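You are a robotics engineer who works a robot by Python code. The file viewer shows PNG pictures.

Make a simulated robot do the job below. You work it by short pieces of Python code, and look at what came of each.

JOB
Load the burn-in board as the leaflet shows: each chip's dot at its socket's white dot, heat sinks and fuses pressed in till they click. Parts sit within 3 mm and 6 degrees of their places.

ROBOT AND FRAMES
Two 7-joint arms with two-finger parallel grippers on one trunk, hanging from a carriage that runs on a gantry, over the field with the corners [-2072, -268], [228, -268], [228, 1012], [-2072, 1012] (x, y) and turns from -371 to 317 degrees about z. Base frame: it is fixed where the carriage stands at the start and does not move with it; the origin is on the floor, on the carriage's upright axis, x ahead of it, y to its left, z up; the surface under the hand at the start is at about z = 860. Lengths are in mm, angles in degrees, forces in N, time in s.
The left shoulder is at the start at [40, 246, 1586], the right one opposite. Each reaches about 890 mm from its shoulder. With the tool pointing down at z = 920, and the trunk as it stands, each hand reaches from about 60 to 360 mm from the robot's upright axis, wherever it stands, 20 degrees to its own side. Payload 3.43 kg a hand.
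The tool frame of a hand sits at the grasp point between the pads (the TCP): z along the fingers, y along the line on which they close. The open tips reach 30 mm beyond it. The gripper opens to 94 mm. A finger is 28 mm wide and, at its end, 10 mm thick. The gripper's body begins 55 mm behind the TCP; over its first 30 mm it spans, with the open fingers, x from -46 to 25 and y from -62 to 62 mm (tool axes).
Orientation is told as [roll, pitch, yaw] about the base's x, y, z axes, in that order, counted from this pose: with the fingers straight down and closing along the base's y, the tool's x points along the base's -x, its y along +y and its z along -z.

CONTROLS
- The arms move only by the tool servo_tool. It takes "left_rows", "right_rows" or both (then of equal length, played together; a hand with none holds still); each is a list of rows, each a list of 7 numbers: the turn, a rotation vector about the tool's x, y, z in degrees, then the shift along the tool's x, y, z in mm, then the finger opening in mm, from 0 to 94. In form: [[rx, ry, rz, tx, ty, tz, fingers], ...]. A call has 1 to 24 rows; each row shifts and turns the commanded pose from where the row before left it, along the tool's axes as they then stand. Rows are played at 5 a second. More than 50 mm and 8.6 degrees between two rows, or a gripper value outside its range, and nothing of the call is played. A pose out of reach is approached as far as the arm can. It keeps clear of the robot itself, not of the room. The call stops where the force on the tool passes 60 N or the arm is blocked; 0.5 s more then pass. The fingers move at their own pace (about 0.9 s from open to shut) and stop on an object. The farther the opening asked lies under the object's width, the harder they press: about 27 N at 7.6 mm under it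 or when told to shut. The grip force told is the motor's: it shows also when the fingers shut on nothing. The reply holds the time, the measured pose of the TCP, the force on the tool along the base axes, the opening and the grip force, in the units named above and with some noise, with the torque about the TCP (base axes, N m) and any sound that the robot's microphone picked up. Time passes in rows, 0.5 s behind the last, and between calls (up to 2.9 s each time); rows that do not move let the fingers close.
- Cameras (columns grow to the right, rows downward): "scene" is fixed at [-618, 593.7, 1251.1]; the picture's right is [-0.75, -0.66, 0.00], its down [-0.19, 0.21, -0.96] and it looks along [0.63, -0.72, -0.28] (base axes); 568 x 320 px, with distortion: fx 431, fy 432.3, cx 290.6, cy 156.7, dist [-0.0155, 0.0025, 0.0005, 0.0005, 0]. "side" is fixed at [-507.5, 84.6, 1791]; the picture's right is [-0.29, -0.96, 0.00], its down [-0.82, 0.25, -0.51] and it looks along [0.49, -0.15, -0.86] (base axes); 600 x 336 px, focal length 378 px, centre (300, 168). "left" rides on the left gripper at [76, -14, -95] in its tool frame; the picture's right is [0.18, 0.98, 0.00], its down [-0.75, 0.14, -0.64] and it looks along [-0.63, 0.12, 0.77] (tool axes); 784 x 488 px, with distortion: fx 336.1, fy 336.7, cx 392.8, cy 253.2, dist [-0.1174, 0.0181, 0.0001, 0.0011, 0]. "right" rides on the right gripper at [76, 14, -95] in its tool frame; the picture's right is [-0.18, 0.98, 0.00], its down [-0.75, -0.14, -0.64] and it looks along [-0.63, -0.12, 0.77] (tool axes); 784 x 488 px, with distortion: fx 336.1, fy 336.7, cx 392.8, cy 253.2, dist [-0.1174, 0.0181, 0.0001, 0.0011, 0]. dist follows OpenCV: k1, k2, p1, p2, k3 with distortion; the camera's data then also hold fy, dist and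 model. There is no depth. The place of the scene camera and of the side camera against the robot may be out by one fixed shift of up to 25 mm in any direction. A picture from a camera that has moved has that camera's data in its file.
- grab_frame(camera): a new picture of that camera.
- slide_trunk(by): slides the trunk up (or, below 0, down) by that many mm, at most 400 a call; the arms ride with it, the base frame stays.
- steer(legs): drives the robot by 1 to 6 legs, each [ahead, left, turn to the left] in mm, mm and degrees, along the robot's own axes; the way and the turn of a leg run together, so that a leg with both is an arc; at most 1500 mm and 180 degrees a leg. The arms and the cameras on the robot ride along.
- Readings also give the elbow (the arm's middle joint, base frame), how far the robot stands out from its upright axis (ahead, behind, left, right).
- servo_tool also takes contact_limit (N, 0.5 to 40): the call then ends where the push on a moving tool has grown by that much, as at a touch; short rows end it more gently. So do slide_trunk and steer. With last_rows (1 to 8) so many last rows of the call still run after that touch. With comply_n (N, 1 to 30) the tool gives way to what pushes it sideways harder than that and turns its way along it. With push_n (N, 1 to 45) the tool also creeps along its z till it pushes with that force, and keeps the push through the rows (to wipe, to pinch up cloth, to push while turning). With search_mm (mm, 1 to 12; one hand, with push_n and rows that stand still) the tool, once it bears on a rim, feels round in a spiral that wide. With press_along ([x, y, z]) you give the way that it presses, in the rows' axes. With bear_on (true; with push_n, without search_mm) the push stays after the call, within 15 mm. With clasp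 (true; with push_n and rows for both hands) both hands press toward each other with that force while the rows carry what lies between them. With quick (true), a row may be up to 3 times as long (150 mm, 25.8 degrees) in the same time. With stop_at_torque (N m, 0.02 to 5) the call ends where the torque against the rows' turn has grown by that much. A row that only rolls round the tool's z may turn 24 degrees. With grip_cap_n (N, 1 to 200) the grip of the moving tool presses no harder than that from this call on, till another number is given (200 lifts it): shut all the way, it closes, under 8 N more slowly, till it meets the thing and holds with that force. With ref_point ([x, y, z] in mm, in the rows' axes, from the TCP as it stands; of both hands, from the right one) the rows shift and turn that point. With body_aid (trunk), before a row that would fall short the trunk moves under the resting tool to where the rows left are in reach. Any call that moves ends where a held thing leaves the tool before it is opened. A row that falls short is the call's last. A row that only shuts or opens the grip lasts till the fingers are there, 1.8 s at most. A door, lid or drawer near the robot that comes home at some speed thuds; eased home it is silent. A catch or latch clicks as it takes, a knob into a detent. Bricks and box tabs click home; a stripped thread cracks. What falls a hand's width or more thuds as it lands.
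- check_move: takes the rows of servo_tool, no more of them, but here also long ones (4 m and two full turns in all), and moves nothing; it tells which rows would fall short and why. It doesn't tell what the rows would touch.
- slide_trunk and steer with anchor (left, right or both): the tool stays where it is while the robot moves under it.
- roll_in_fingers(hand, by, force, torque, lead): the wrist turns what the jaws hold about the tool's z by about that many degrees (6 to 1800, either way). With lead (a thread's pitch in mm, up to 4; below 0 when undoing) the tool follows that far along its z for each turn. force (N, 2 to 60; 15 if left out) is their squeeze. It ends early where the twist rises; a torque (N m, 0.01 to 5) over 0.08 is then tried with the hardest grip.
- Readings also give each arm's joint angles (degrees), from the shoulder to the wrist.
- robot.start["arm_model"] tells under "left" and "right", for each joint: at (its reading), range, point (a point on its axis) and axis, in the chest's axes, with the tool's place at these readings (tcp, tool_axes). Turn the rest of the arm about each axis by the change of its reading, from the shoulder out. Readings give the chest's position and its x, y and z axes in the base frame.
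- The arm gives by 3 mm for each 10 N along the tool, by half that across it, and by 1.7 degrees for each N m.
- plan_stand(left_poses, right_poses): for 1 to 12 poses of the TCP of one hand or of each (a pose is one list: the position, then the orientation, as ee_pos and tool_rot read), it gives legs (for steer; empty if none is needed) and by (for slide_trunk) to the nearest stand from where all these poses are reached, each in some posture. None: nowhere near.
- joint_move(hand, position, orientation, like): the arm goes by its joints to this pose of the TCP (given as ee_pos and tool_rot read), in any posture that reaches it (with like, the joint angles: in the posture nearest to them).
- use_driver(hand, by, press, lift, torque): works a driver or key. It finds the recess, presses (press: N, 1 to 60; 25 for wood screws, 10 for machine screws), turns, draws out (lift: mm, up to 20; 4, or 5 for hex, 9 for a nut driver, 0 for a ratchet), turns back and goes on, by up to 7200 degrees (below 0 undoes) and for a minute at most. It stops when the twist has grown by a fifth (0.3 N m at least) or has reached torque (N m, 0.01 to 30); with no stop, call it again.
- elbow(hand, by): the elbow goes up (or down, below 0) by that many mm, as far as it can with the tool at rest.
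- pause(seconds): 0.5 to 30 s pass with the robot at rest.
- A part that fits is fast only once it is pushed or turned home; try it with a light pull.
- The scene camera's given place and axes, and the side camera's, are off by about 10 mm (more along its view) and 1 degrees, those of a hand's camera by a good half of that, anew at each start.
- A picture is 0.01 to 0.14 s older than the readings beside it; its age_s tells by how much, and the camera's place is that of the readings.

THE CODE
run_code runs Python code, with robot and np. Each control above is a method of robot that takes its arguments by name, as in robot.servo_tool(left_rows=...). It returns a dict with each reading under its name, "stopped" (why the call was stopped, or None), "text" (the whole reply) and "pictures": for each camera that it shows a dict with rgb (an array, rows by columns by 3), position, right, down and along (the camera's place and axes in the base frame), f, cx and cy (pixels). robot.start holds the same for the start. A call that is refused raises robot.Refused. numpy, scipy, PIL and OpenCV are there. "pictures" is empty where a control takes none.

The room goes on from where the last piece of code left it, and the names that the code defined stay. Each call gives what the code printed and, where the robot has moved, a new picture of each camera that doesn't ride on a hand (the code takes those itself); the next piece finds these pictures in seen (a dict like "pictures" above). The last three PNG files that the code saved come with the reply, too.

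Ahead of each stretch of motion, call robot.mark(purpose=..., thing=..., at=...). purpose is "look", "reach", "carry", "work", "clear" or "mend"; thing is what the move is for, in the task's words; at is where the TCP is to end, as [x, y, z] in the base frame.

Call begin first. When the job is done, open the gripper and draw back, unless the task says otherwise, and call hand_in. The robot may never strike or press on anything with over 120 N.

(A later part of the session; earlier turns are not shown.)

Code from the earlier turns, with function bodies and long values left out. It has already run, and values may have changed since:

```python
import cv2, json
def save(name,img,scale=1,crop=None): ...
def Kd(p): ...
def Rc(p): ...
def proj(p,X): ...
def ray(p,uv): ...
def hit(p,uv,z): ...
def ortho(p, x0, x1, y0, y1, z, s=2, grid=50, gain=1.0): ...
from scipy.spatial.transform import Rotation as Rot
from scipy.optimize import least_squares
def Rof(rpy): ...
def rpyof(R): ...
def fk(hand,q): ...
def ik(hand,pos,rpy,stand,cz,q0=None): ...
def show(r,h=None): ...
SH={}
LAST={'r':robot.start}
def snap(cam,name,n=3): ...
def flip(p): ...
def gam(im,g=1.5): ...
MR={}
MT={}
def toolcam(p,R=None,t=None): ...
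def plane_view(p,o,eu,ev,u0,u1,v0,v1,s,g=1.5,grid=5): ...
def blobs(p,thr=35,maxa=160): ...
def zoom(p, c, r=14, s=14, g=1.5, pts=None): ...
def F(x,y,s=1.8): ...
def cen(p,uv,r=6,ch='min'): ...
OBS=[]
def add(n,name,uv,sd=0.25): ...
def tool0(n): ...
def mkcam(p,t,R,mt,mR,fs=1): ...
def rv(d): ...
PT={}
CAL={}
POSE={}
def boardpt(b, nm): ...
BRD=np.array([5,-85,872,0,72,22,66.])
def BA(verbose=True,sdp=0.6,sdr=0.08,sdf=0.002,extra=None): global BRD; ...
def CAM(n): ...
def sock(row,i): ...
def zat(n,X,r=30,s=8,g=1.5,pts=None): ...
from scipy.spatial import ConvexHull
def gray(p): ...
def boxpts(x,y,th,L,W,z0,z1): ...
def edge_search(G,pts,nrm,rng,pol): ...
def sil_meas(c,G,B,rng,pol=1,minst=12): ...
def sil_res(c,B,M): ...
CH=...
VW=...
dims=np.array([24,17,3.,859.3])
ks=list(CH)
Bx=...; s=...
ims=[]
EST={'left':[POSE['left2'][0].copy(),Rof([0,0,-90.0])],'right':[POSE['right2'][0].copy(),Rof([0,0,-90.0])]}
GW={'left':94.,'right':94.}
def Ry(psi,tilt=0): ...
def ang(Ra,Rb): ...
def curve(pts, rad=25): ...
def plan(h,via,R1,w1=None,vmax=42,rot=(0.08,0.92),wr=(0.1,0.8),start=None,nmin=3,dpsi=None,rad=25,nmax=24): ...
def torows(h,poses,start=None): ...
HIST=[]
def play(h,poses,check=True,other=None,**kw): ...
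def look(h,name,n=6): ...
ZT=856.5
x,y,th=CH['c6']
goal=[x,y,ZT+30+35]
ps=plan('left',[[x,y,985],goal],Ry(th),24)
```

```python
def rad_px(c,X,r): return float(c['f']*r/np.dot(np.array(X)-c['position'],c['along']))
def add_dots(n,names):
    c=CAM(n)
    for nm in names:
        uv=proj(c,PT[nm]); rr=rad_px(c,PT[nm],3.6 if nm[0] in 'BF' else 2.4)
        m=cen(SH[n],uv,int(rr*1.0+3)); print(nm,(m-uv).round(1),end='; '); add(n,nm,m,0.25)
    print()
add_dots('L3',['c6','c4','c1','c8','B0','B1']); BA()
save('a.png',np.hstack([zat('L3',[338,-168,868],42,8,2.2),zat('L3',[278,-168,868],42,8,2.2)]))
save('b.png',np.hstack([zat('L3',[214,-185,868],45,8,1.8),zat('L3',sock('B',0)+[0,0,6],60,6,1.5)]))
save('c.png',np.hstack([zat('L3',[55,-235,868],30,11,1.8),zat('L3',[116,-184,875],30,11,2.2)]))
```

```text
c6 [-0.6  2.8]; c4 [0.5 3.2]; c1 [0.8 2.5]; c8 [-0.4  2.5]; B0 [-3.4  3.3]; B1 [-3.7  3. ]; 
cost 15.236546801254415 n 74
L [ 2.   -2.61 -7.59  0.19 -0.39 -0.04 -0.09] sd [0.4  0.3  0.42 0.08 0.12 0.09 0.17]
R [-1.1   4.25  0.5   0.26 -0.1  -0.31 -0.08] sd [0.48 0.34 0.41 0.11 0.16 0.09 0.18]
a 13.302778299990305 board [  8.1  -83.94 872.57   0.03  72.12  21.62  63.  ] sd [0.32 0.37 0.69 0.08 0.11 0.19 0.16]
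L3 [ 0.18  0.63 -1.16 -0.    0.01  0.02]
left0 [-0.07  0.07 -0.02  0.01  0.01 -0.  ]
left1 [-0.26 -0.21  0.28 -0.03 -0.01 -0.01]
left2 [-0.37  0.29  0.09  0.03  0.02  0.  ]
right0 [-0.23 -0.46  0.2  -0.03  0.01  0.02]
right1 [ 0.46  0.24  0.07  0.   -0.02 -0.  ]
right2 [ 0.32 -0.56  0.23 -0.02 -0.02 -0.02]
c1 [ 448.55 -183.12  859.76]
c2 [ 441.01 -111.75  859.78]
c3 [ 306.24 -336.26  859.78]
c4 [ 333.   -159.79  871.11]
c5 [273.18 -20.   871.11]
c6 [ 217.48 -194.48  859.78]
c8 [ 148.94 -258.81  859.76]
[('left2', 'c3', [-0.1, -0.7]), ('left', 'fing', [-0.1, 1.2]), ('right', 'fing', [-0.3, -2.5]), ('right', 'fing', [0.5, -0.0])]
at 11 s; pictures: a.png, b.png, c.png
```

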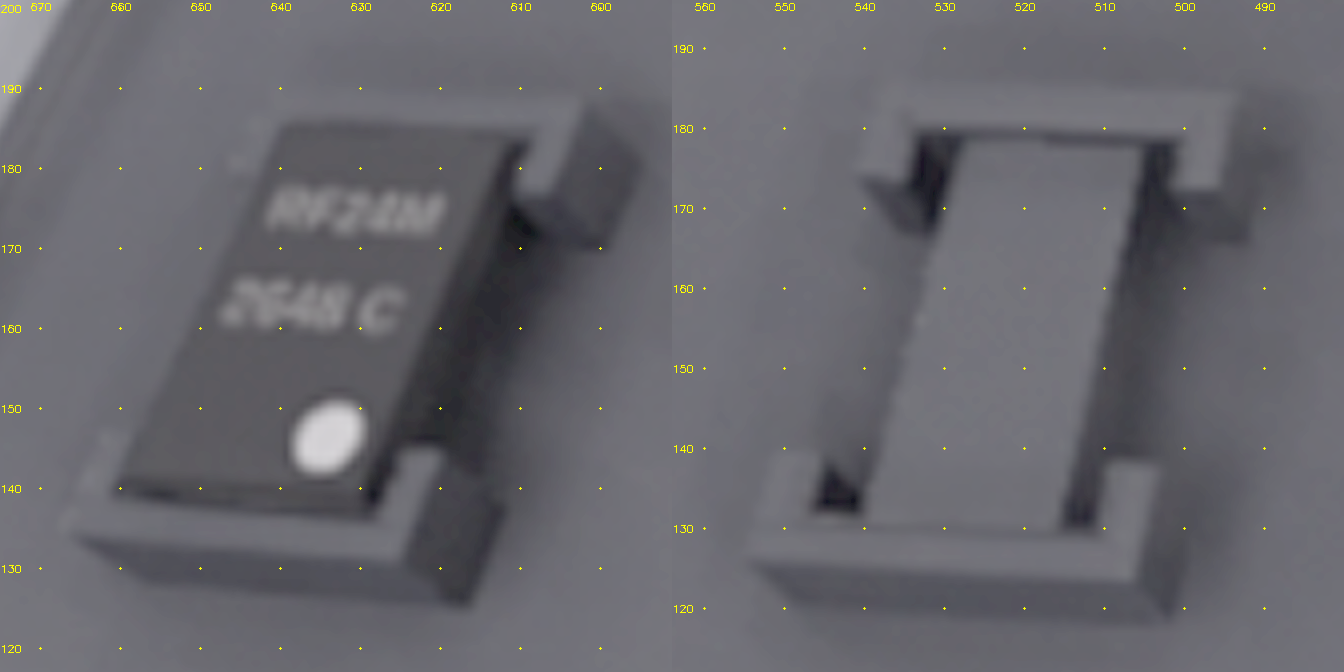

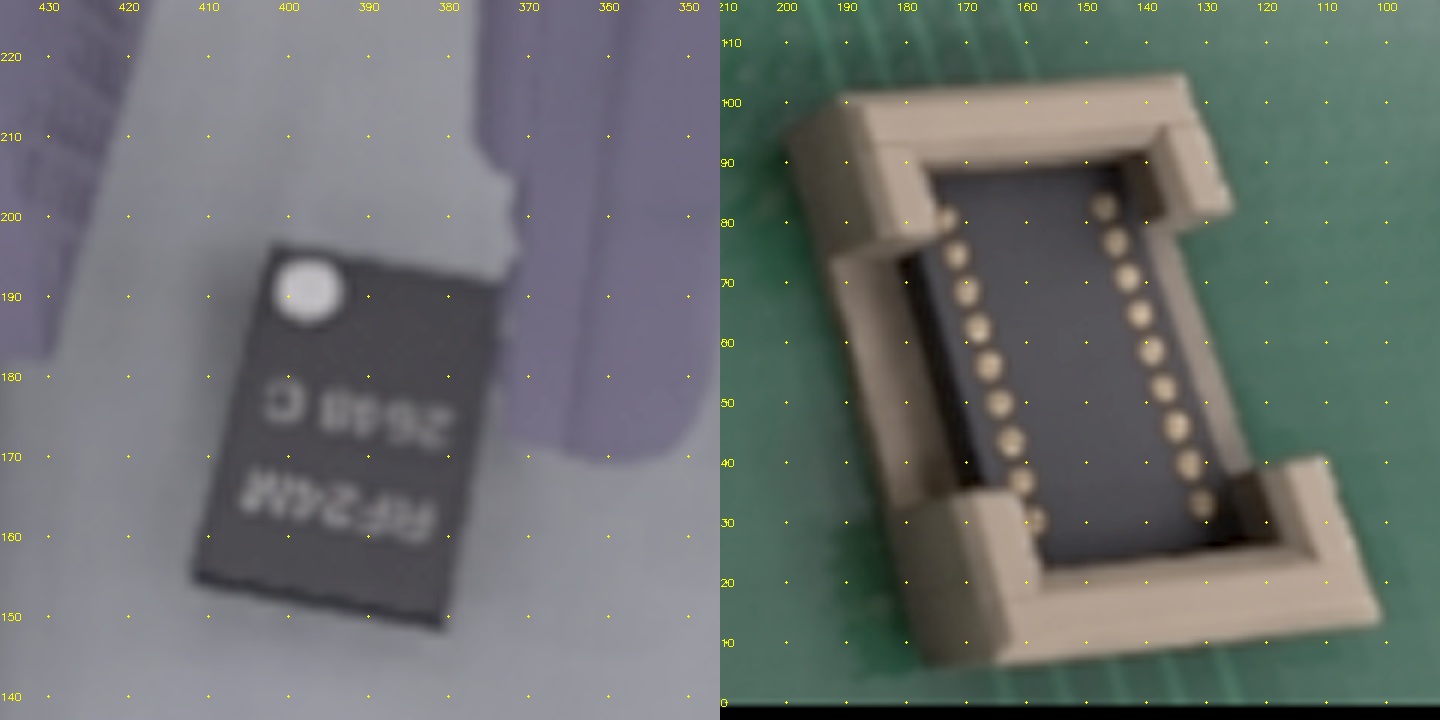

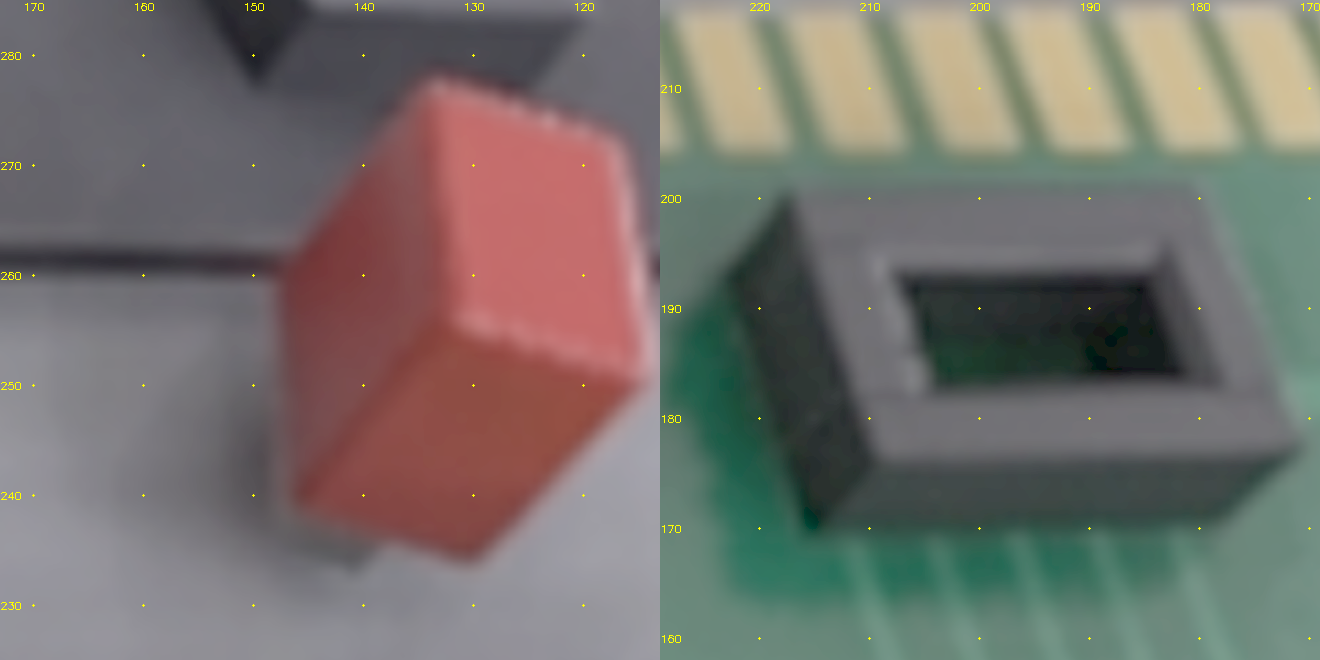

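```python
# socket model: a,b outer half sizes, H top height, cx,py,zc contacts, row half pitch, x offset
ob=[('L3','B',0,'t',1,-1,190.5,101),('L3','B',0,'t',-1,-1,133.5,104.5),('L3','B',0,'t',-1,1,100.5,13.5),('L3','B',0,'t',1,1,163.5,7.5),('L3','B',0,'b',1,-1,200,95),('L3','B',0,'b',1,1,177,6),
('right2','F',3,'t',1,-1,669.7,110.5),('right2','F',3,'t',-1,-1,632,115),('right2','F',3,'t',1,1,683.5,54.5),('right2','F',3,'t',-1,1,641.5,58),('right2','F',3,'b',-1,-1,624.5,110),('right2','F',3,'b',-1,1,634.5,57),
('left2','B',1,'t',1,-1,528.7,73),('left2','B',1,'t',1,1,547,23),('left2','B',1,'t',-1,-1,496,65.5)]
for j,uv in enumerate([(173.5,80.5),(171.5,74.5),(170,68.5),(168,62.3),(166,56.2),(164.3,50),(162.5,43.5),(160.7,37)]):
    if j: ob.append(('L3','B',0,'c',1,j-4,*cen(SH['L3'],uv,3,'m')))
for j,uv in enumerate([(147,82.3),(145,76.7),(143,71),(141,65),(139,58.7),(137,52.3),(135,46),(133,39.7),(130.7,33)]): ob.append(('L3','B',0,'c',-1,j-4,*cen(SH['L3'],uv,3,'m')))
for j,uv in enumerate([(659,98.3),(660,94.5),(661,90.8),(661.7,87),(662.5,83.3),(663.5,79.3),(664.4,75.5),(665.3,71.5),(666,67.5)]): ob.append(('right2','F',3,'c',1,j-4,*uv))
for j,uv in enumerate([(522,59),(523.5,55.7),(524.7,52.3),(525.8,49),(527,45.5),(528.2,42),(529.3,38.5),(530.5,35),(531.7,31.7)]): ob.append(('left2','B',1,'c',1,j-4,*uv))
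def f(x):
    out=[]
    for n,rw,i,ty,sx,sy,u,v in ob:
        o=np.array(BRD[:3])+rv([0,0,BRD[3]])@np.array([(1.5-i)*72+x[7],(-x[6] if rw=='B' else x[6])+x[8],0])
        l={'t':[sx*x[0],sy*x[1],x[2]],'b':[sx*x[0],sy*x[1],0],'c':[sx*x[3],sy*x[4],x[5]]}[ty]
        out.append(proj(CAM(n),o+l)-[u,v])
    return np.ravel(out)
s=least_squares(f,[13.5,17.5,9,6,2.4,5,38,0,0]); print(s.x,np.std(s.fun)); SK=s.x
c=CAM('L3'); o=sock('B',0); zt=o[2]+SK[2]
print('gap ends',hit(c,[(125.5,82),(110,41)],zt)-o)
print('chamfer top',hit(c,[(135.5,96),(111,23.5)],zt)-o)
for dz in(1.5,2,2.5,3): print('chamfer bottom',dz,(hit(c,[(140,91.5),(118,26.5),(158,22)],zt-dz)-o)[:,:2].ravel())
# chip
def chipfit(n,xyz0,z1,L=25.,W=17.,T=2.5,free=False,rngs=(5,2,2)):
    c=CAM(n) if isinstance(n,str) else n; G=gray(c); x=np.array(list(xyz0)+([L,W] if free else []),float)
    B=lambda x:boxpts(*x[:3],*(x[3:5] if free else (L,W)),z1-T,z1)
    for rng in rngs:
        M=sil_meas(c,G,B(x),rng); s=least_squares(lambda x:sil_res(c,B(x),M),x,loss='soft_l1',f_scale=0.3); x=s.x
    return x,np.std(s.fun),len(M)
print(chipfit('L3',CH['c6'],859.8,free=True),POSE['L3'][0],rpyof(POSE['L3'][1]))
for dz in(2,2.5,3,3.5): print(dz,hit(c,[(412,156.3)],859.8),hit(c,[(411.5,153.9)],859.8-dz))
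print('c4 top',hit(c,[(640,185.8),(611.5,183.5),(661,141),(629.3,139)],871.1))
for z in(868.5,869,869.5,870): print(z,hit(c,[(602.5,188.5),(666.5,134.5),(624,131),(620,144.8),(606.5,177)],z)[:,:2].ravel())
```

```text
[13.51 17.41  8.74  6.25  2.41  4.99 37.99  0.03 -0.11] 0.40377764786739484
gap ends [[-13.32  -8.11   8.74]
 [-13.58   7.71   8.74]]
chamfer top [[-11.05 -14.06   8.74]
 [-10.46  13.67   8.74]]
chamfer bottom 1.5 [ -9.3  -12.7   -9.05  12.35   8.34  12.43]
chamfer bottom 2 [ -9.67 -12.81  -9.42  12.33   8.03  12.42]
chamfer bottom 2.5 [-10.04 -12.92  -9.8   12.31   7.71  12.4 ]
chamfer bottom 3 [-10.42 -13.02 -10.17  12.29   7.4   12.38]
(array([ 214.25, -184.69, -100.41,   24.74,   16.81]), np.float64(0.1682463353228145), 73) [ 216.04 -183.95  919.78] [ -0.15  -0.09 -99.83]
2 [[ 224.48 -174.4   859.8 ]] [[ 224.3  -173.95  857.8 ]]
2.5 [[ 224.48 -174.4   859.8 ]] [[ 224.33 -174.16  857.3 ]]
3 [[ 224.48 -174.4   859.8 ]] [[ 224.36 -174.37  856.8 ]]
3.5 [[ 224.48 -174.4   859.8 ]] [[ 224.4  -174.58  856.3 ]]
c4 top [[ 346.66 -181.24  871.1 ]
 [ 329.37 -180.7   871.1 ]
 [ 346.65 -156.09  871.1 ]
 [ 328.92 -156.35  871.1 ]]
868.5 [ 327.36 -185.23  350.37 -153.46  326.35 -153.48  327.14 -160.53  326.91 -178.38]
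869 [ 326.99 -184.97  349.92 -153.3   325.99 -153.32  326.77 -160.34  326.54 -178.14]
869.5 [ 326.62 -184.7   349.48 -153.14  325.62 -153.16  326.4  -160.16  326.17 -177.9 ]
870 [ 326.25 -184.44  349.03 -152.98  325.25 -153.    326.03 -159.98  325.8  -177.66]
at 11 s; pictures: none, as the robot has not moved
```

```python
EST['left']=[POSE['L3'][0].copy(),POSE['L3'][1].copy()]
def down(h,goal,R1,w=None,vmax=14,lead=0.45,still=0):
    # descent: sideways correction in the upper part, straight and slow at the end
    t0,Rs=EST[h]; goal=np.array(goal,float); dz=t0[2]-goal[2]
    n=max(3,int(np.ceil(abs(dz)/vmax*1.5)))
    u=np.arange(1,n+1)/n; s=np.sin(u*np.pi/2)**1.3
    rvec=Rot.from_matrix(R1@Rs.T).as_rotvec(); out=[]
    for k in s:
        f=min(1,k/lead); out.append((np.r_[t0[:2]+(goal[:2]-t0[:2])*f,t0[2]-dz*k],Rot.from_rotvec(rvec*f).as_matrix()@Rs,GW[h] if w is None else w))
    return out+[out[-1]]*still
r=play('left',down('left',[214.1,-184.7,886.2],Ry(-100.4),still=3))
look('left','L4')
save('l.png',zat('L4',[214,-185,868],70,7,1.8))
```

```text
left pos [213.4, -185.3, 891.2] rot [0.0, 0.1, -100.5] F [0.7, 5.0, 14.7] M [0.02, 0.2, -0.06] w 23.7 g 0.0
t 12.8 stopped None
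  > left joints allow a turn about the tool's z of: [290.0, -160.0]
   rows 7 meas-cmd [-0.7 -0.6  5. ] [ 0.1  -0.02 -0.1 ] q [-6.7, 1.2, -9.1, 93.9, -4.4, -87.3, 3.1]
L4 tool0 [ 213.49 -185.11  892.03] -cmd [-0.61 -0.41  5.83]
at 13 s; pictures: scene, side, l.png
```

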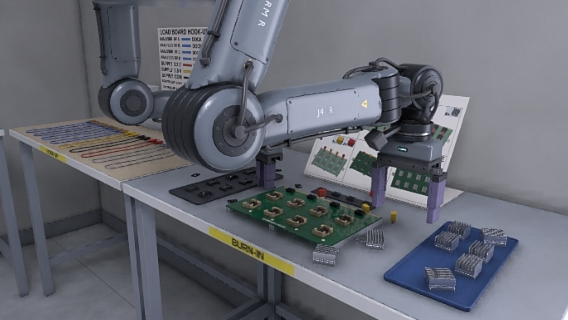

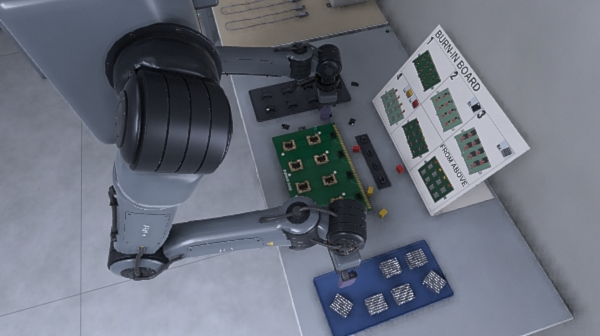

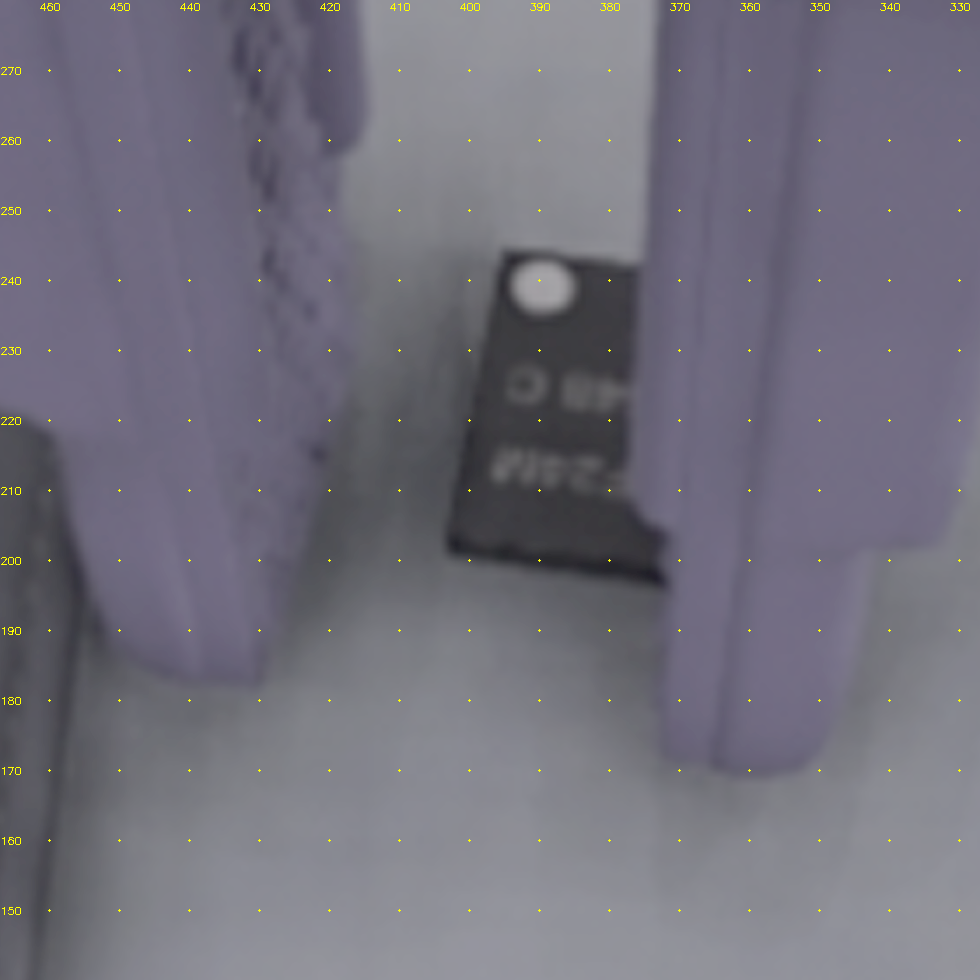

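```python
c=CAM('L4'); im=gam(flip(SH['L4']),1.4); im=cv2.resize(im,None,fx=1.8,fy=1.8,interpolation=cv2.INTER_CUBIC)
def mk(im,c,X,col=(255,0,0),s=1.8):
    for u,v in proj(c,np.atleast_2d(X)): cv2.drawMarker(im,(int((783.5-u)*s),int((487.5-v)*s)),col,0,9,1)
mk(im,c,[PT[k] for k in ['c1','c4','c6','c8','B0','B1','B2']])
mk(im,c,boxpts(214.25,-184.69,-100.4,24.7,16.8,856.8,859.8),(0,255,0))
t,R=tool0('L4'); mk(im,c,[t+R@[a*13.3,b*11.85,30] for a in(1,-1) for b in(1,-1)],(255,255,0))
save('l.png',im)
print(LAST['r']['text'])
```

```text
time: 12.8
left_ee_pos: [213.4, -185.3, 891.2]
left_tool_rot: [0.0, 0.1, -100.5]
left_ft_force: [0.7, 5.0, 14.7]
left_mean force: [0.64, 4.53, 14.34]
left_moment: [0.02, 0.2, -0.06]
left_width: 23.7
left_finger_force: 0.0
left_joint angles: [-6.7, 1.2, -9.1, 93.9, -4.4, -87.3, 3.1]
left_elbow: [276.4, 165.1, 1129.2]
right_ee_pos: [-276.2, -48.5, 1000.8]
right_tool_rot: [0.0, 0.0, -90.0]
right_ft_force: [0.3, -0.2, -0.2]
right_mean force: [-0.23, 0.08, 0.12]
right_moment: [0.01, -0.01, 0.02]
right_width: 93.8
right_finger_force: 0.0
right_joint angles: [-30.7, -2.7, 8.4, 129.7, 12.6, -99.2, -21.0]
right_elbow: [-206.5, 305.9, 1163.2]
left joints allow a turn about the tool's z of: [290.0, -160.0]
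trunk travel left (down, up): [-625.0, 156.0]
robot x, y, heading: [28.3, 193.6, -90.2]
stands out: [432.0, 175.0, 307.0, 366.0]
chest position: [27.7, 197.6, 1470.6]
chest axes: [[0.0006, -1.0, -0.0001], [1.0, 0.0006, 0.0003], [-0.0003, -0.0001, 1.0]]
at 13 s; pictures: l.png
```

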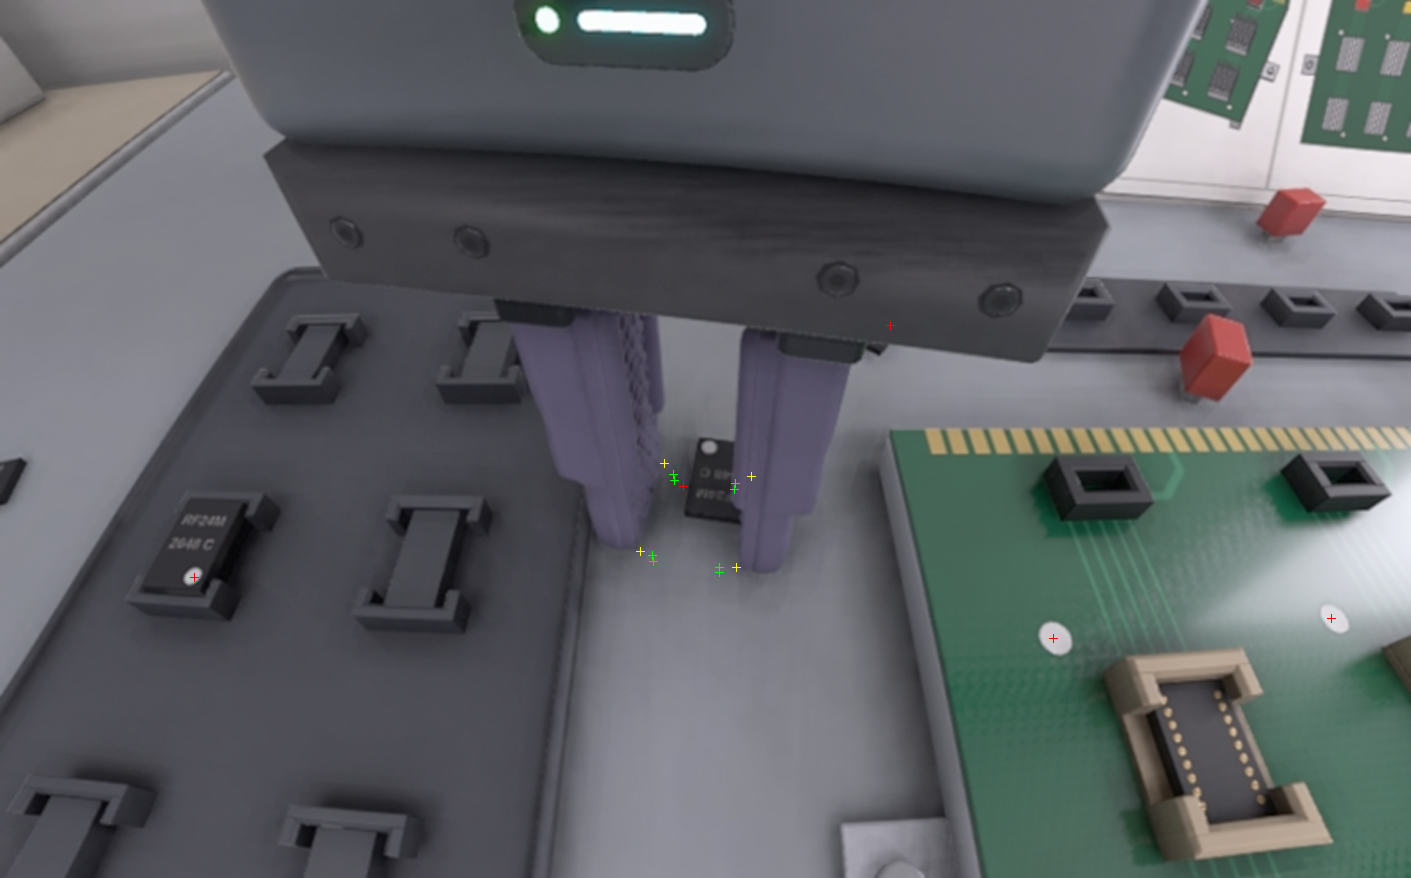

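```python
add_dots('L4',['c4','B0']); 
c=CAM('L4'); t,R=tool0('L4')
for z in(859.8,863,866,870):
    X=hit(c,[(395.3,244.5),(403,203),(389.6,239),(376,242.3),(372,198.5)],z); print(z,'len',np.linalg.norm(X[0]-X[1]),X[:,:2].ravel(),((X-t)@R)[:,:2].ravel())
p=snap('side','side4',8); q=snap('scene','scene4',8)
save('a.png',np.hstack([zoom(SH['side0'],(324,114),20,14),zoom(p,(324,114),20,14)]))
save('b.png',np.hstack([zoom(SH['scene0'],(266,184),20,14),zoom(q,(266,184),20,14)]))
save('c.png',np.vstack([np.hstack([zoom(SH[n],c_,16,14,1.8) for c_ in[(432,184),(370,173),(418,230)]]) for n in['L3','L4']]))
```

```text
c4 [0.9 0.6]; B0 [-0.9  0.2]; 
859.8 len 24.672343982731185 [ 213.55 -211.01  216.97 -186.58  210.66 -207.5   203.75 -209.58  202.64 -184.15] [-25.52   4.83  -0.87   3.74 -22.59   1.35 -25.9   -5.06  -1.1  -10.79]
863 len 24.087530500743085 [ 213.51 -208.51  216.84 -184.66  210.68 -205.09  203.94 -207.12  202.85 -182.29] [-23.06   4.33   1.     3.26 -20.21   0.92 -23.43  -5.34   0.78 -10.93]
866 len 23.539267861379297 [ 213.46 -206.17  216.71 -182.86  210.7  -202.82  204.11 -204.81  203.04 -180.55] [-20.76   3.85   2.75   2.81 -17.97   0.53 -21.13  -5.59   2.54 -11.06]
870 len 22.808251008894164 [ 213.4  -203.05  216.55 -180.46  210.72 -199.81  204.34 -201.73  203.3  -178.22] [-17.7    3.21   5.09   2.2  -14.99  -0.01 -18.05  -5.94   4.88 -11.23]
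at 13 s; pictures: a.png, b.png, c.png
```

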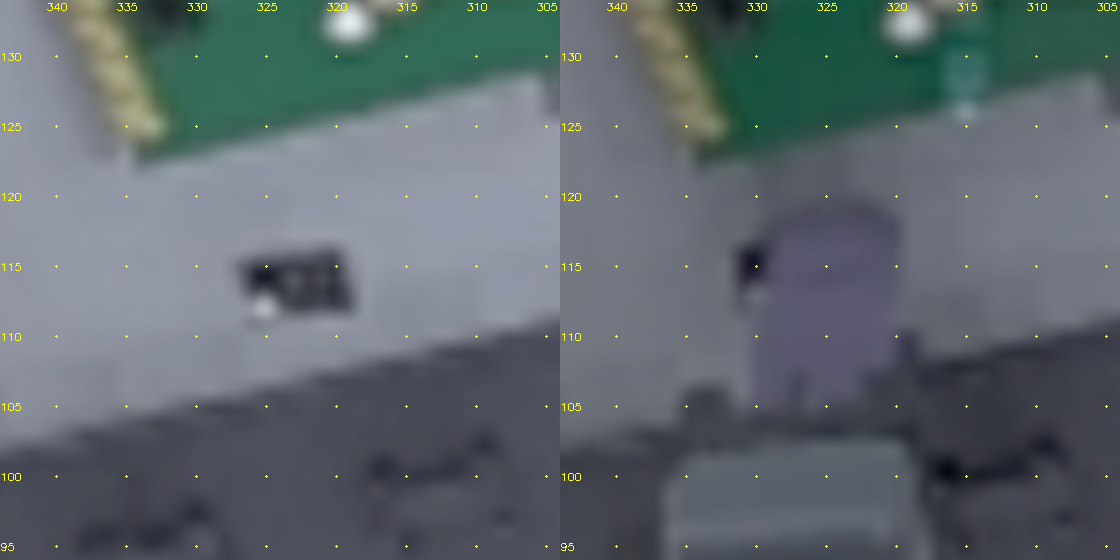

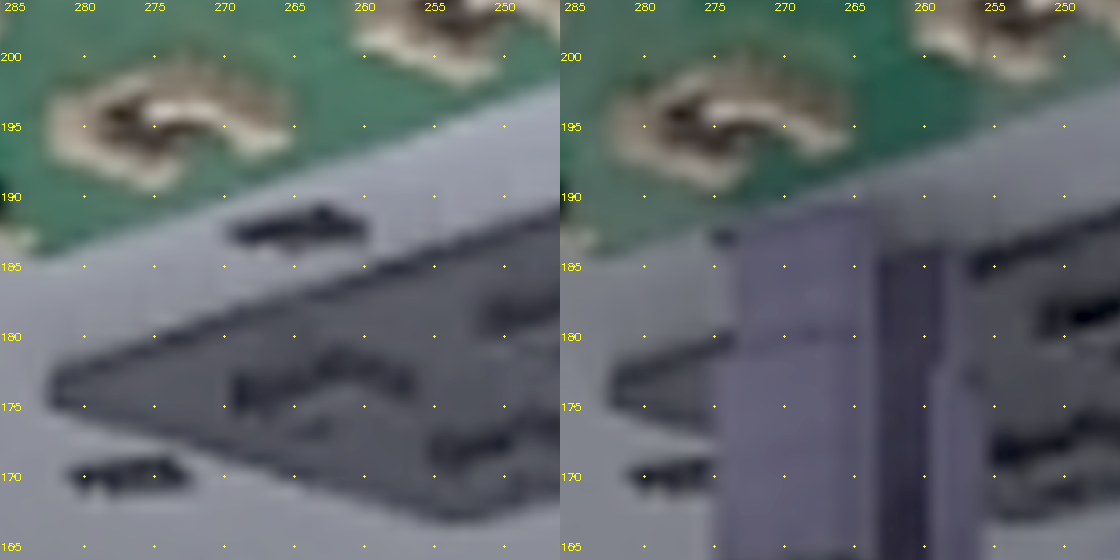

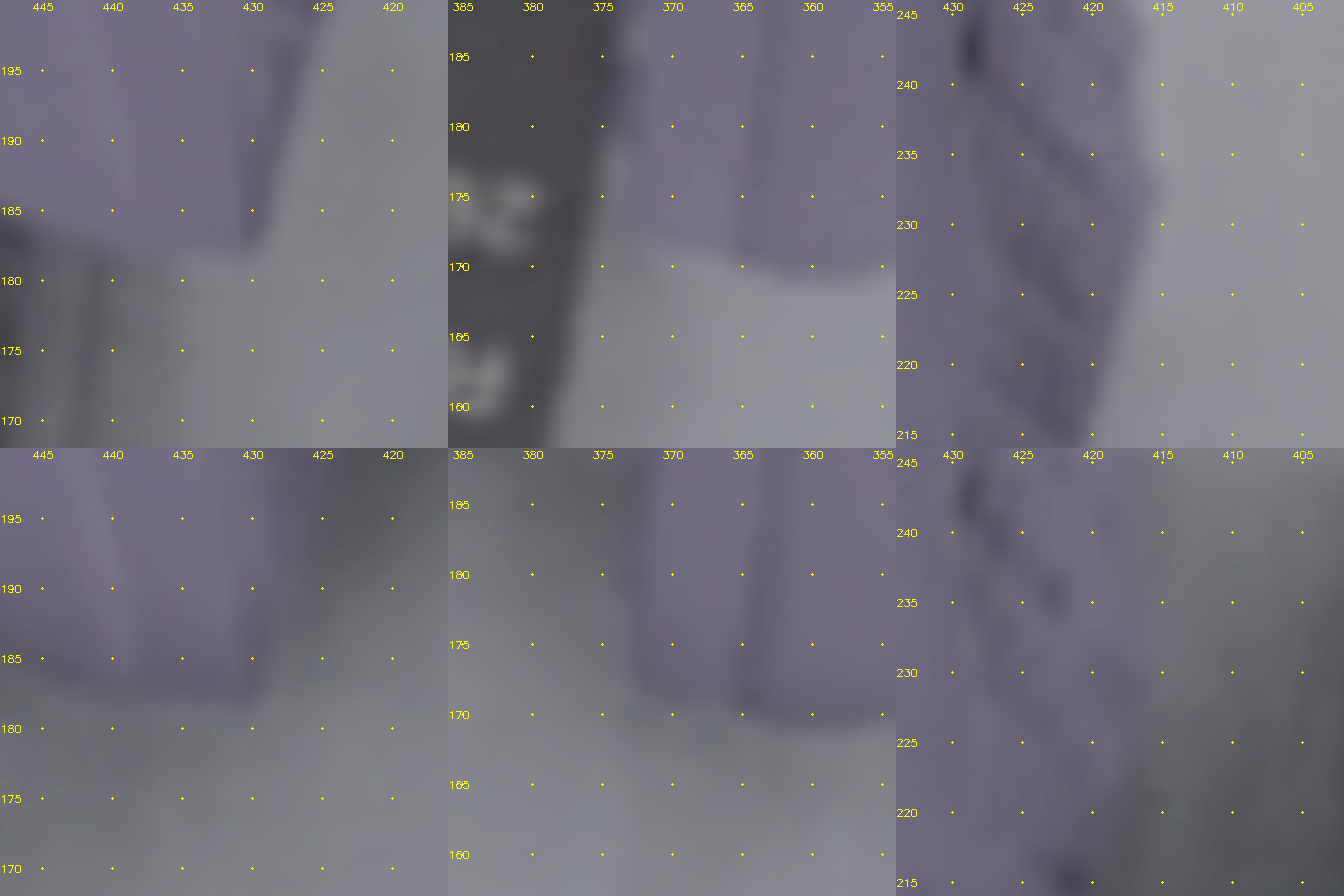

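```python
print(chipfit('L4',[206.9,-197.6,-98],859.8,L=24.7,W=16.8,T=3,rngs=(2,2)))
robot.mark(purpose='mend',thing='chip 1 (it has shifted; fingers over it again)',at=[206.9,-197.6,902])
t,R=EST['left']
ps=[(t+[0,0,5],R,24),(t+[0,0,11],R,24),(np.array([211.5,-189,902]),Ry(-99.5),30),(np.array([208,-195.5,902]),Ry(-98.5),30),(np.array([206.9,-197.6,902]),Ry(-98),30)]
r=play('left',ps); look('left','L5')
add_dots('L5',['c4','B0'])
save('l.png',gam(flip(SH['L5']),1.4),1.8)
save('m.png',zat('L5',[207,-197,862],70,7,1.8))
```

```text
(array([ 207.06, -197.77,  -98.89]), np.float64(0.16444078687993996), 43)
left pos [206.2, -197.5, 904.1] rot [0.1, 0.1, -98.3] F [-0.4, 0.3, 0.2] M [-0.01, 0.03, 0.03] w 29.8 g 0.3
t 14.0 stopped None
  > left joints allow a turn about the tool's z of: [250.0, -190.0]
   rows 5 meas-cmd [-0.7  0.1  2.1] [ 0.08 -0.11 -0.3 ] q [-4.8, 0.9, -10.2, 93.9, -3.1, -89.1, 5.0]
L5 tool0 [ 206.   -197.79  904.2 ] -cmd [-0.9  -0.19  2.2 ]
c4 [0.5 1.7]; B0 [-2.   3.7];
at 14 s; pictures: scene, side, l.png, m.png
```

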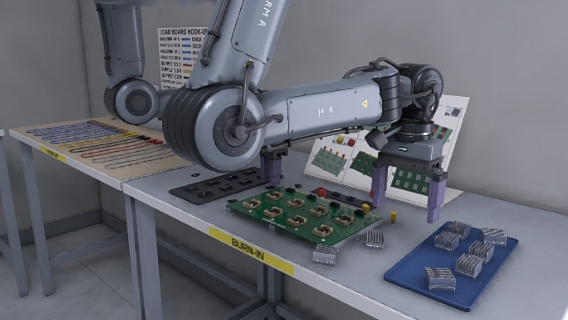

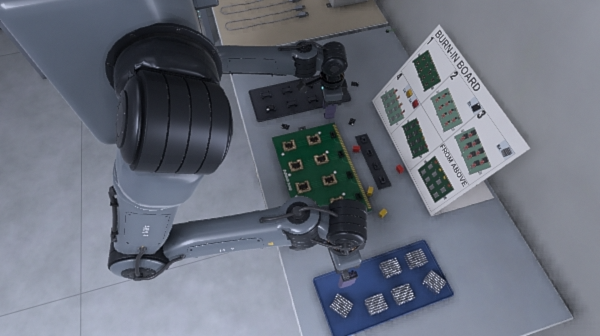

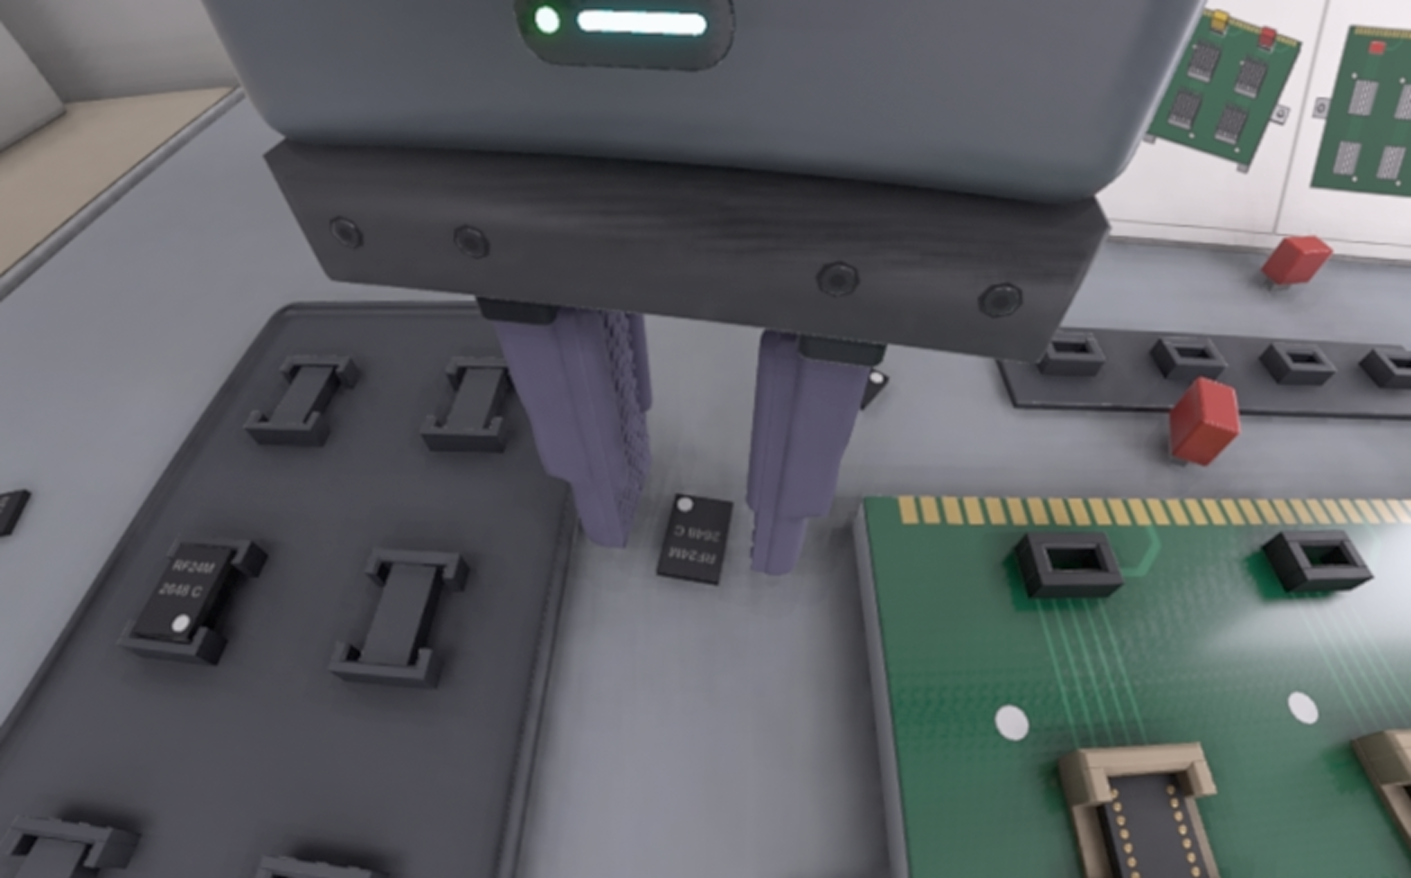

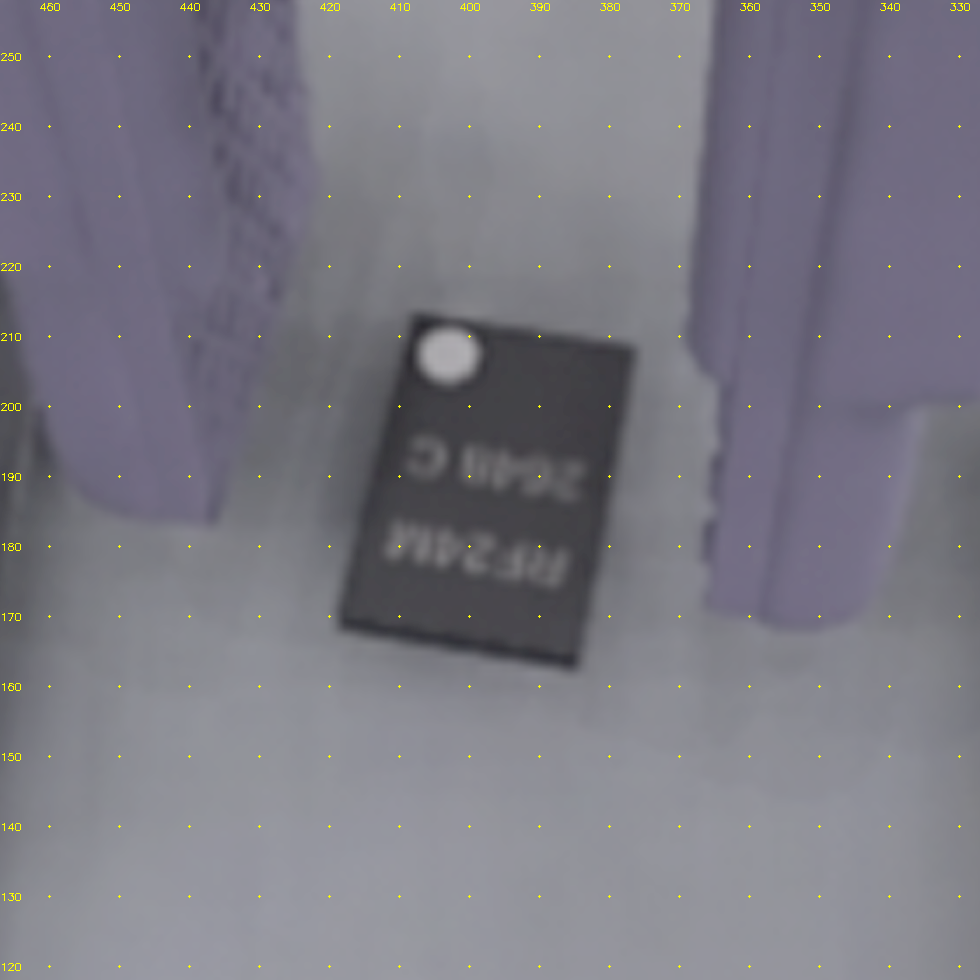

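```python
FING={'left':[(1,1,502.4,194.5,.4,94),(-1,1,482.8,240.0,.7,94),(1,-1,292.2,159.3,.4,94),(-1,-1,292.0,210.5,1.5,94),
              (1,1,429.7,181.7,.4,23.65),(1,-1,372.5,171.7,.4,23.65),(-1,1,415.0,232.5,1.2,23.65),(1,1,436.2,182.8,.4,29.8),(1,-1,365.7,170.6,.5,29.8)],
      'right':[(1,1,491.3,158.3,.4,93.8),(-1,1,492.3,216.3,2.0,93.8),(1,-1,270.2,198.3,.4,93.8),(-1,-1,292.0,245.6,.6,93.8)]}
BRD=np.r_[BRD[:7],38,6.25,2.41,5.0]
def boardpt(b,nm):
    i=int(nm[1]); s=1 if nm[0]=='B' else -1
    if len(nm)==2: loc=np.array([(1.5-i)*b[4]+s*b[5],-s*b[6],0])
    else: loc=np.array([(1.5-i)*b[4]+(1 if nm[2]=='+' else -1)*b[8],-s*b[7]+(int(nm[3])-4)*b[9],b[10]])
    return np.array(b[:3])+rv([0,0,b[3]])@loc
BN=[r_+str(i) for r_ in'BF' for i in range(4)]; CN=[k+s_+str(j) for k in BN for s_ in'+-' for j in range(9)]
for k in CN: PT[k]=boardpt(BRD,k)
LOOSE=['c1','c2','c3','c6','c6b','c7','c8']
def BA(verbose=True,sdp=0.65,sdr=0.08,sdf=0.002,extra=None):
    global BRD,FA,FD
    views=sorted({o[0] for o in OBS}); pts=sorted({o[1] for o in OBS if o[1] not in BN and o[1] not in CN})
    T0={n:tool0(n) for n in views}
    for nm in pts:
        if nm not in PT:
            o=[o for o in OBS if o[1]==nm][0]; PT[nm]=hit(CAM(o[0]),o[2:4],860)
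    nb=len(BRD); k0=16+nb
    x0=np.r_[np.zeros(14),13.5,0,BRD,np.zeros(6*len(views)),np.ravel([PT[k] for k in pts])]
    for i,h in enumerate(['left','right']): x0[7*i:7*i+3]=CAL[h][0]-MT[h]; x0[7*i+3:7*i+6]=np.degrees(Rot.from_matrix(MR[h].T@CAL[h][1]).as_rotvec())
    byv={n:[o for o in OBS if o[0]==n] for n in views}
    UV={n:np.array([o[2:5] for o in byv[n]]) for n in views}
    bn=BN+CN; ii=np.array([int(k[1]) for k in bn]); ss=np.array([1 if k[0]=='B' else -1 for k in bn]); isd=np.array([len(k)==2 for k in bn])
    sx=np.array([0 if len(k)==2 else (1 if k[2]=='+' else -1) for k in bn]); jj=np.array([0 if len(k)==2 else int(k[3])-4 for k in bn])
    names=pts+bn; idx={n:np.array([names.index(o[1]) for o in byv[n]]) for n in views}
    def unpack(x):
        cal={h:(MT[h]+x[7*i:7*i+3],MR[h]@rv(x[7*i+3:7*i+6]),1+x[7*i+6]/100) for i,h in enumerate(['left','right'])}
        b=x[16:k0]; k=k0; pose={}
        Rr=Rot.from_rotvec(np.radians(x[k0:k0+6*len(views)].reshape(-1,6)[:,3:])).as_matrix()
        for i,n in enumerate(views):
            pose[n]=(T0[n][0]+x[k:k+3],Rr[i]@T0[n][1]); k+=6
        loc=np.c_[(1.5-ii)*b[4]+np.where(isd,ss*b[5],sx*b[8]),np.where(isd,-ss*b[6],-ss*b[7]+jj*b[9]),np.where(isd,0,b[10])]
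        return cal,b,pose,np.vstack([x[k:].reshape(-1,3),b[:3]+loc@rv([0,0,b[3]]).T])
    def res(x,det=False):
        cal,b,pose,A=unpack(x); out=[]; D=[]
        for n in views:
            q=mkcam(SH[n],*pose[n],*cal[SH[n]['cam']])
            e=proj(q,A[idx[n]])-UV[n][:,:2]
            out.append((e/UV[n][:,2:]).ravel())
            if det: D+=[(n,o[1],ee) for o,ee in zip(byv[n],e)]
        for h in cal:
            q=mkcam(SH[h+'0'],np.zeros(3),np.eye(3),*cal[h]); f=np.array(FING[h])
            e=proj(q,np.c_[f[:,0]*x[14],f[:,1]*(f[:,5]/2+x[15]),np.full(len(f),30)])-f[:,2:4]
            out.append((e/f[:,4:5]).ravel()); D+=[(h,'fing',ee) for ee in e]
        out.append(x[:14]/np.tile([5,5,5,.7,.7,.7,sdf*100],2)); out.append([(x[14]-13.5)/1])
        out.append(x[k0:k0+6*len(views)]/np.tile([sdp]*3+[sdr]*3,len(views)))
        P_=dict(zip(pts,A))
        zs=np.array([P_[k][2] for k in pts if k in LOOSE]); out.append((zs-zs.mean())/0.1)
        out.append([(P_['c4'][2]-P_['c5'][2])/0.1])
        if extra: out.append(extra(P_,b,pose))
        if det: return D
        return np.concatenate(out)
    s=least_squares(res,x0,loss='soft_l1',f_scale=2,ftol=1e-5)
    cal,b,pose,A=unpack(s.x); CAL.update(cal); POSE.update(pose); PT.update(dict(zip(names,A))); BRD=b; FA,FD=s.x[14:16]
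    sd=np.sqrt(np.diag(np.linalg.pinv(s.jac.T@s.jac)))
    if verbose:
        print('cost',s.cost,'n',len(s.fun)-len(s.x))
        print('L',s.x[:7],'sd',sd[:7]);print('R',s.x[7:14],'sd',sd[7:14]);print('a,delta',s.x[14:16],'board',b,'sd',sd[16:k0])
        for i,n in enumerate(views): print(n,s.x[k0+6*i:k0+6+6*i],(pose[n][0]-SH[n]['cmd']) if 'cmd' in SH[n] else '')
        for k in pts: print(k,PT[k])
        print([(a,b_,e.round(1).tolist()) for a,b_,e in res(s.x,True) if np.abs(e).max()>0.7])
def add_contacts(n,socks,maxerr=1.5,sd=0.5):
    c=CAM(n); cnt=0; es=[]
    for k in socks:
        o=sock(k[0],int(k[1]))
        for s_ in'+-':
            for j in range(1,8):
                nm=k+s_+str(j); X=PT[nm]; uv=proj(c,X)
                if not(5<uv[0]<778 and 5<uv[1]<300): continue
                # hidden by the walls?
                d=c['position']-X; q=X+d/d[2]*2.6-o
                if abs(q[1])>11.3 or (abs(q[0])>7.7 and abs(q[1])>6.5): continue
                sp=np.linalg.norm(proj(c,X+[0,2.4,0])-uv)
                if sp<3.2: continue
                col=SH[n]['rgb'][int(round(uv[1])),int(round(uv[0]))].astype(int)
                m=cen(SH[n],uv,max(2,int(sp*0.55)),'m')
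                if np.linalg.norm(m-uv)<maxerr and col[0]>col[2]+5: add(n,nm,m,sd); cnt+=1; es.append(m-uv)
    print(n,'contacts',cnt,np.mean(es,0) if cnt else '')
add_dots('L4',['B1']); add_dots('L5',['B1'])
add('L4','c6b',cen(SH['L4'],(389.6,239),7)); add('L5','c6b',cen(SH['L5'],(403,207.4),6))
BA(False)
for n in['L3','L4','L5']: add_contacts(n,['B0'])
add_contacts('right2',['F3','F2','B3']); add_contacts('left2',['B1','B2'])
BA()
```

```text
B1 [-1.6  0.1]; 
B1 [-1.9  4. ]; 
code24:58: RuntimeWarning: invalid value encountered in sqrt
  sd=np.sqrt(np.diag(np.linalg.pinv(s.jac.T@s.jac)))
L3 contacts 0 
L4 contacts 0 
L5 contacts 0 
right2 contacts 0 
left2 contacts 0 
cost 19.31978082043999 n 93
L [ 3.89 -3.13 -9.94  0.27 -0.25 -0.06 -0.02] sd [0.49 0.26 0.6  0.07 0.11 0.08 0.16]
R [ 0.88  4.63 -2.01  0.29  0.08 -0.34 -0.02] sd [0.54 0.34 0.53 0.11 0.15 0.09 0.18]
a,delta [13.57  1.  ] board [  7.94 -82.93 875.68  -0.    71.99  21.67  62.96  95.21  24.48  -5.04  11.77] sd [0.29 0.38 0.69 0.08 0.1  0.18 0.16 0.   0.   0.   0.  ]
L3 [-0.15  0.09 -0.52  0.    0.03  0.03] [ 1.06  0.24 -1.09]
L4 [-0.26 -0.73  0.05 -0.01  0.    0.05] [-0.87 -1.15  5.89]
L5 [ 0.07  0.26 -0.57  0.   -0.   -0.16] [-0.84  0.07  1.63]
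left0 [ 0.2   0.55 -0.01  0.04 -0.02  0.  ] 
left1 [-0.28 -0.09  0.27 -0.01 -0.01 -0.  ] 
left2 [-0.25  0.19  0.18  0.03  0.02  0.01] 
right0 [ 0.05 -0.    0.37 -0.   -0.01  0.02] 
right1 [ 0.4   0.36 -0.06  0.02  0.01 -0.  ] 
right2 [ 0.24 -0.76  0.22 -0.02 -0.01 -0.02] 
c1 [ 447.91 -182.17  863.14]
c2 [ 440.35 -110.94  863.15]
c3 [ 305.71 -335.14  863.17]
c4 [ 332.54 -158.8   874.35]
c5 [272.84 -19.02 874.35]
c6 [ 217.07 -193.47  863.14]
c6b [ 210.27 -206.28  863.14]
c8 [ 148.62 -257.73  863.14]
[('left2', 'c3', [-0.2, -0.8]), ('left', 'fing', [-0.3, 1.3]), ('left', 'fing', [0.8, -2.4]), ('right', 'fing', [-0.3, -2.8])]
at 14 s; pictures: none, as the robot has not moved
```

```python
BRD[7:]=[38,6.25,2.41,5.0]
for k in CN: PT[k]=boardpt(BRD,k)
for n in['L3','L4','L5']: add_contacts(n,['B0'])
add_contacts('right2',['F3','F2','B3']); add_contacts('left2',['B1','B2'])
BA()
ZC=PT['c6b'][2]
print(chipfit('L5',[206.7,-196.6,-98],ZC,T=3,free=True),POSE['L5'][0],rpyof(POSE['L5'][1]))
```

```text
L3 contacts 12 [-0.09  0.09]
L4 contacts 12 [-0.23  0.21]
L5 contacts 9 [-0.29  0.14]
right2 contacts 26 [0.12 0.15]
left2 contacts 28 [0.33 0.07]
cost 24.411327747948945 n 267
L [ 3.87 -3.12 -9.91  0.27 -0.25 -0.06 -0.03] sd [0.48 0.26 0.6  0.07 0.11 0.08 0.16]
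R [ 0.81  4.67 -2.08  0.27  0.04 -0.35 -0.01] sd [0.5  0.32 0.51 0.1  0.13 0.08 0.18]
a,delta [13.57  1.  ] board [  7.99 -82.91 875.57  -0.02  72.02  21.55  62.95  37.99   6.19   2.39   5.31] sd [0.28 0.38 0.68 0.08 0.09 0.09 0.16 0.15 0.03 0.01 0.13]
L3 [-0.16  0.09 -0.57  0.01  0.03  0.03] [ 1.04  0.24 -1.13]
L4 [-0.27 -0.71  0.   -0.01  0.    0.05] [-0.88 -1.13  5.84]
L5 [ 0.07  0.28 -0.61 -0.    0.   -0.17] [-0.83  0.1   1.58]
left0 [ 0.22  0.55 -0.    0.04 -0.02  0.  ] 
left1 [-0.37 -0.06  0.31 -0.01 -0.01 -0.01] 
left2 [-0.4   0.21  0.14  0.03  0.01  0.01] 
right0 [ 0.11 -0.02  0.42 -0.   -0.01  0.02] 
right1 [ 0.41  0.34  0.    0.03 -0.   -0.02] 
right2 [ 0.41 -0.84  0.23 -0.02 -0.    0.  ] 
c1 [ 447.97 -182.22  863.01]
c2 [ 440.41 -110.97  863.02]
c3 [ 305.71 -335.22  863.04]
c4 [ 332.56 -158.83  874.23]
c5 [272.84 -19.03 874.23]
c6 [ 217.05 -193.5   863.01]
c6b [ 210.26 -206.31  863.01]
c8 [ 148.56 -257.77  863.01]
[('left2', 'c3', [-0.2, -0.8]), ('left', 'fing', [-0.3, 1.3]), ('left', 'fing', [0.8, -2.4]), ('right', 'fing', [-0.3, -2.8])]
(array([ 206.75, -196.73,  -98.58,   24.48,   16.73]), np.float64(0.08944892529172259), 77) [ 206.07 -197.5   903.58] [ -0.02   0.12 -98.51]
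at 14 s; pictures: none, as the robot has not moved
```

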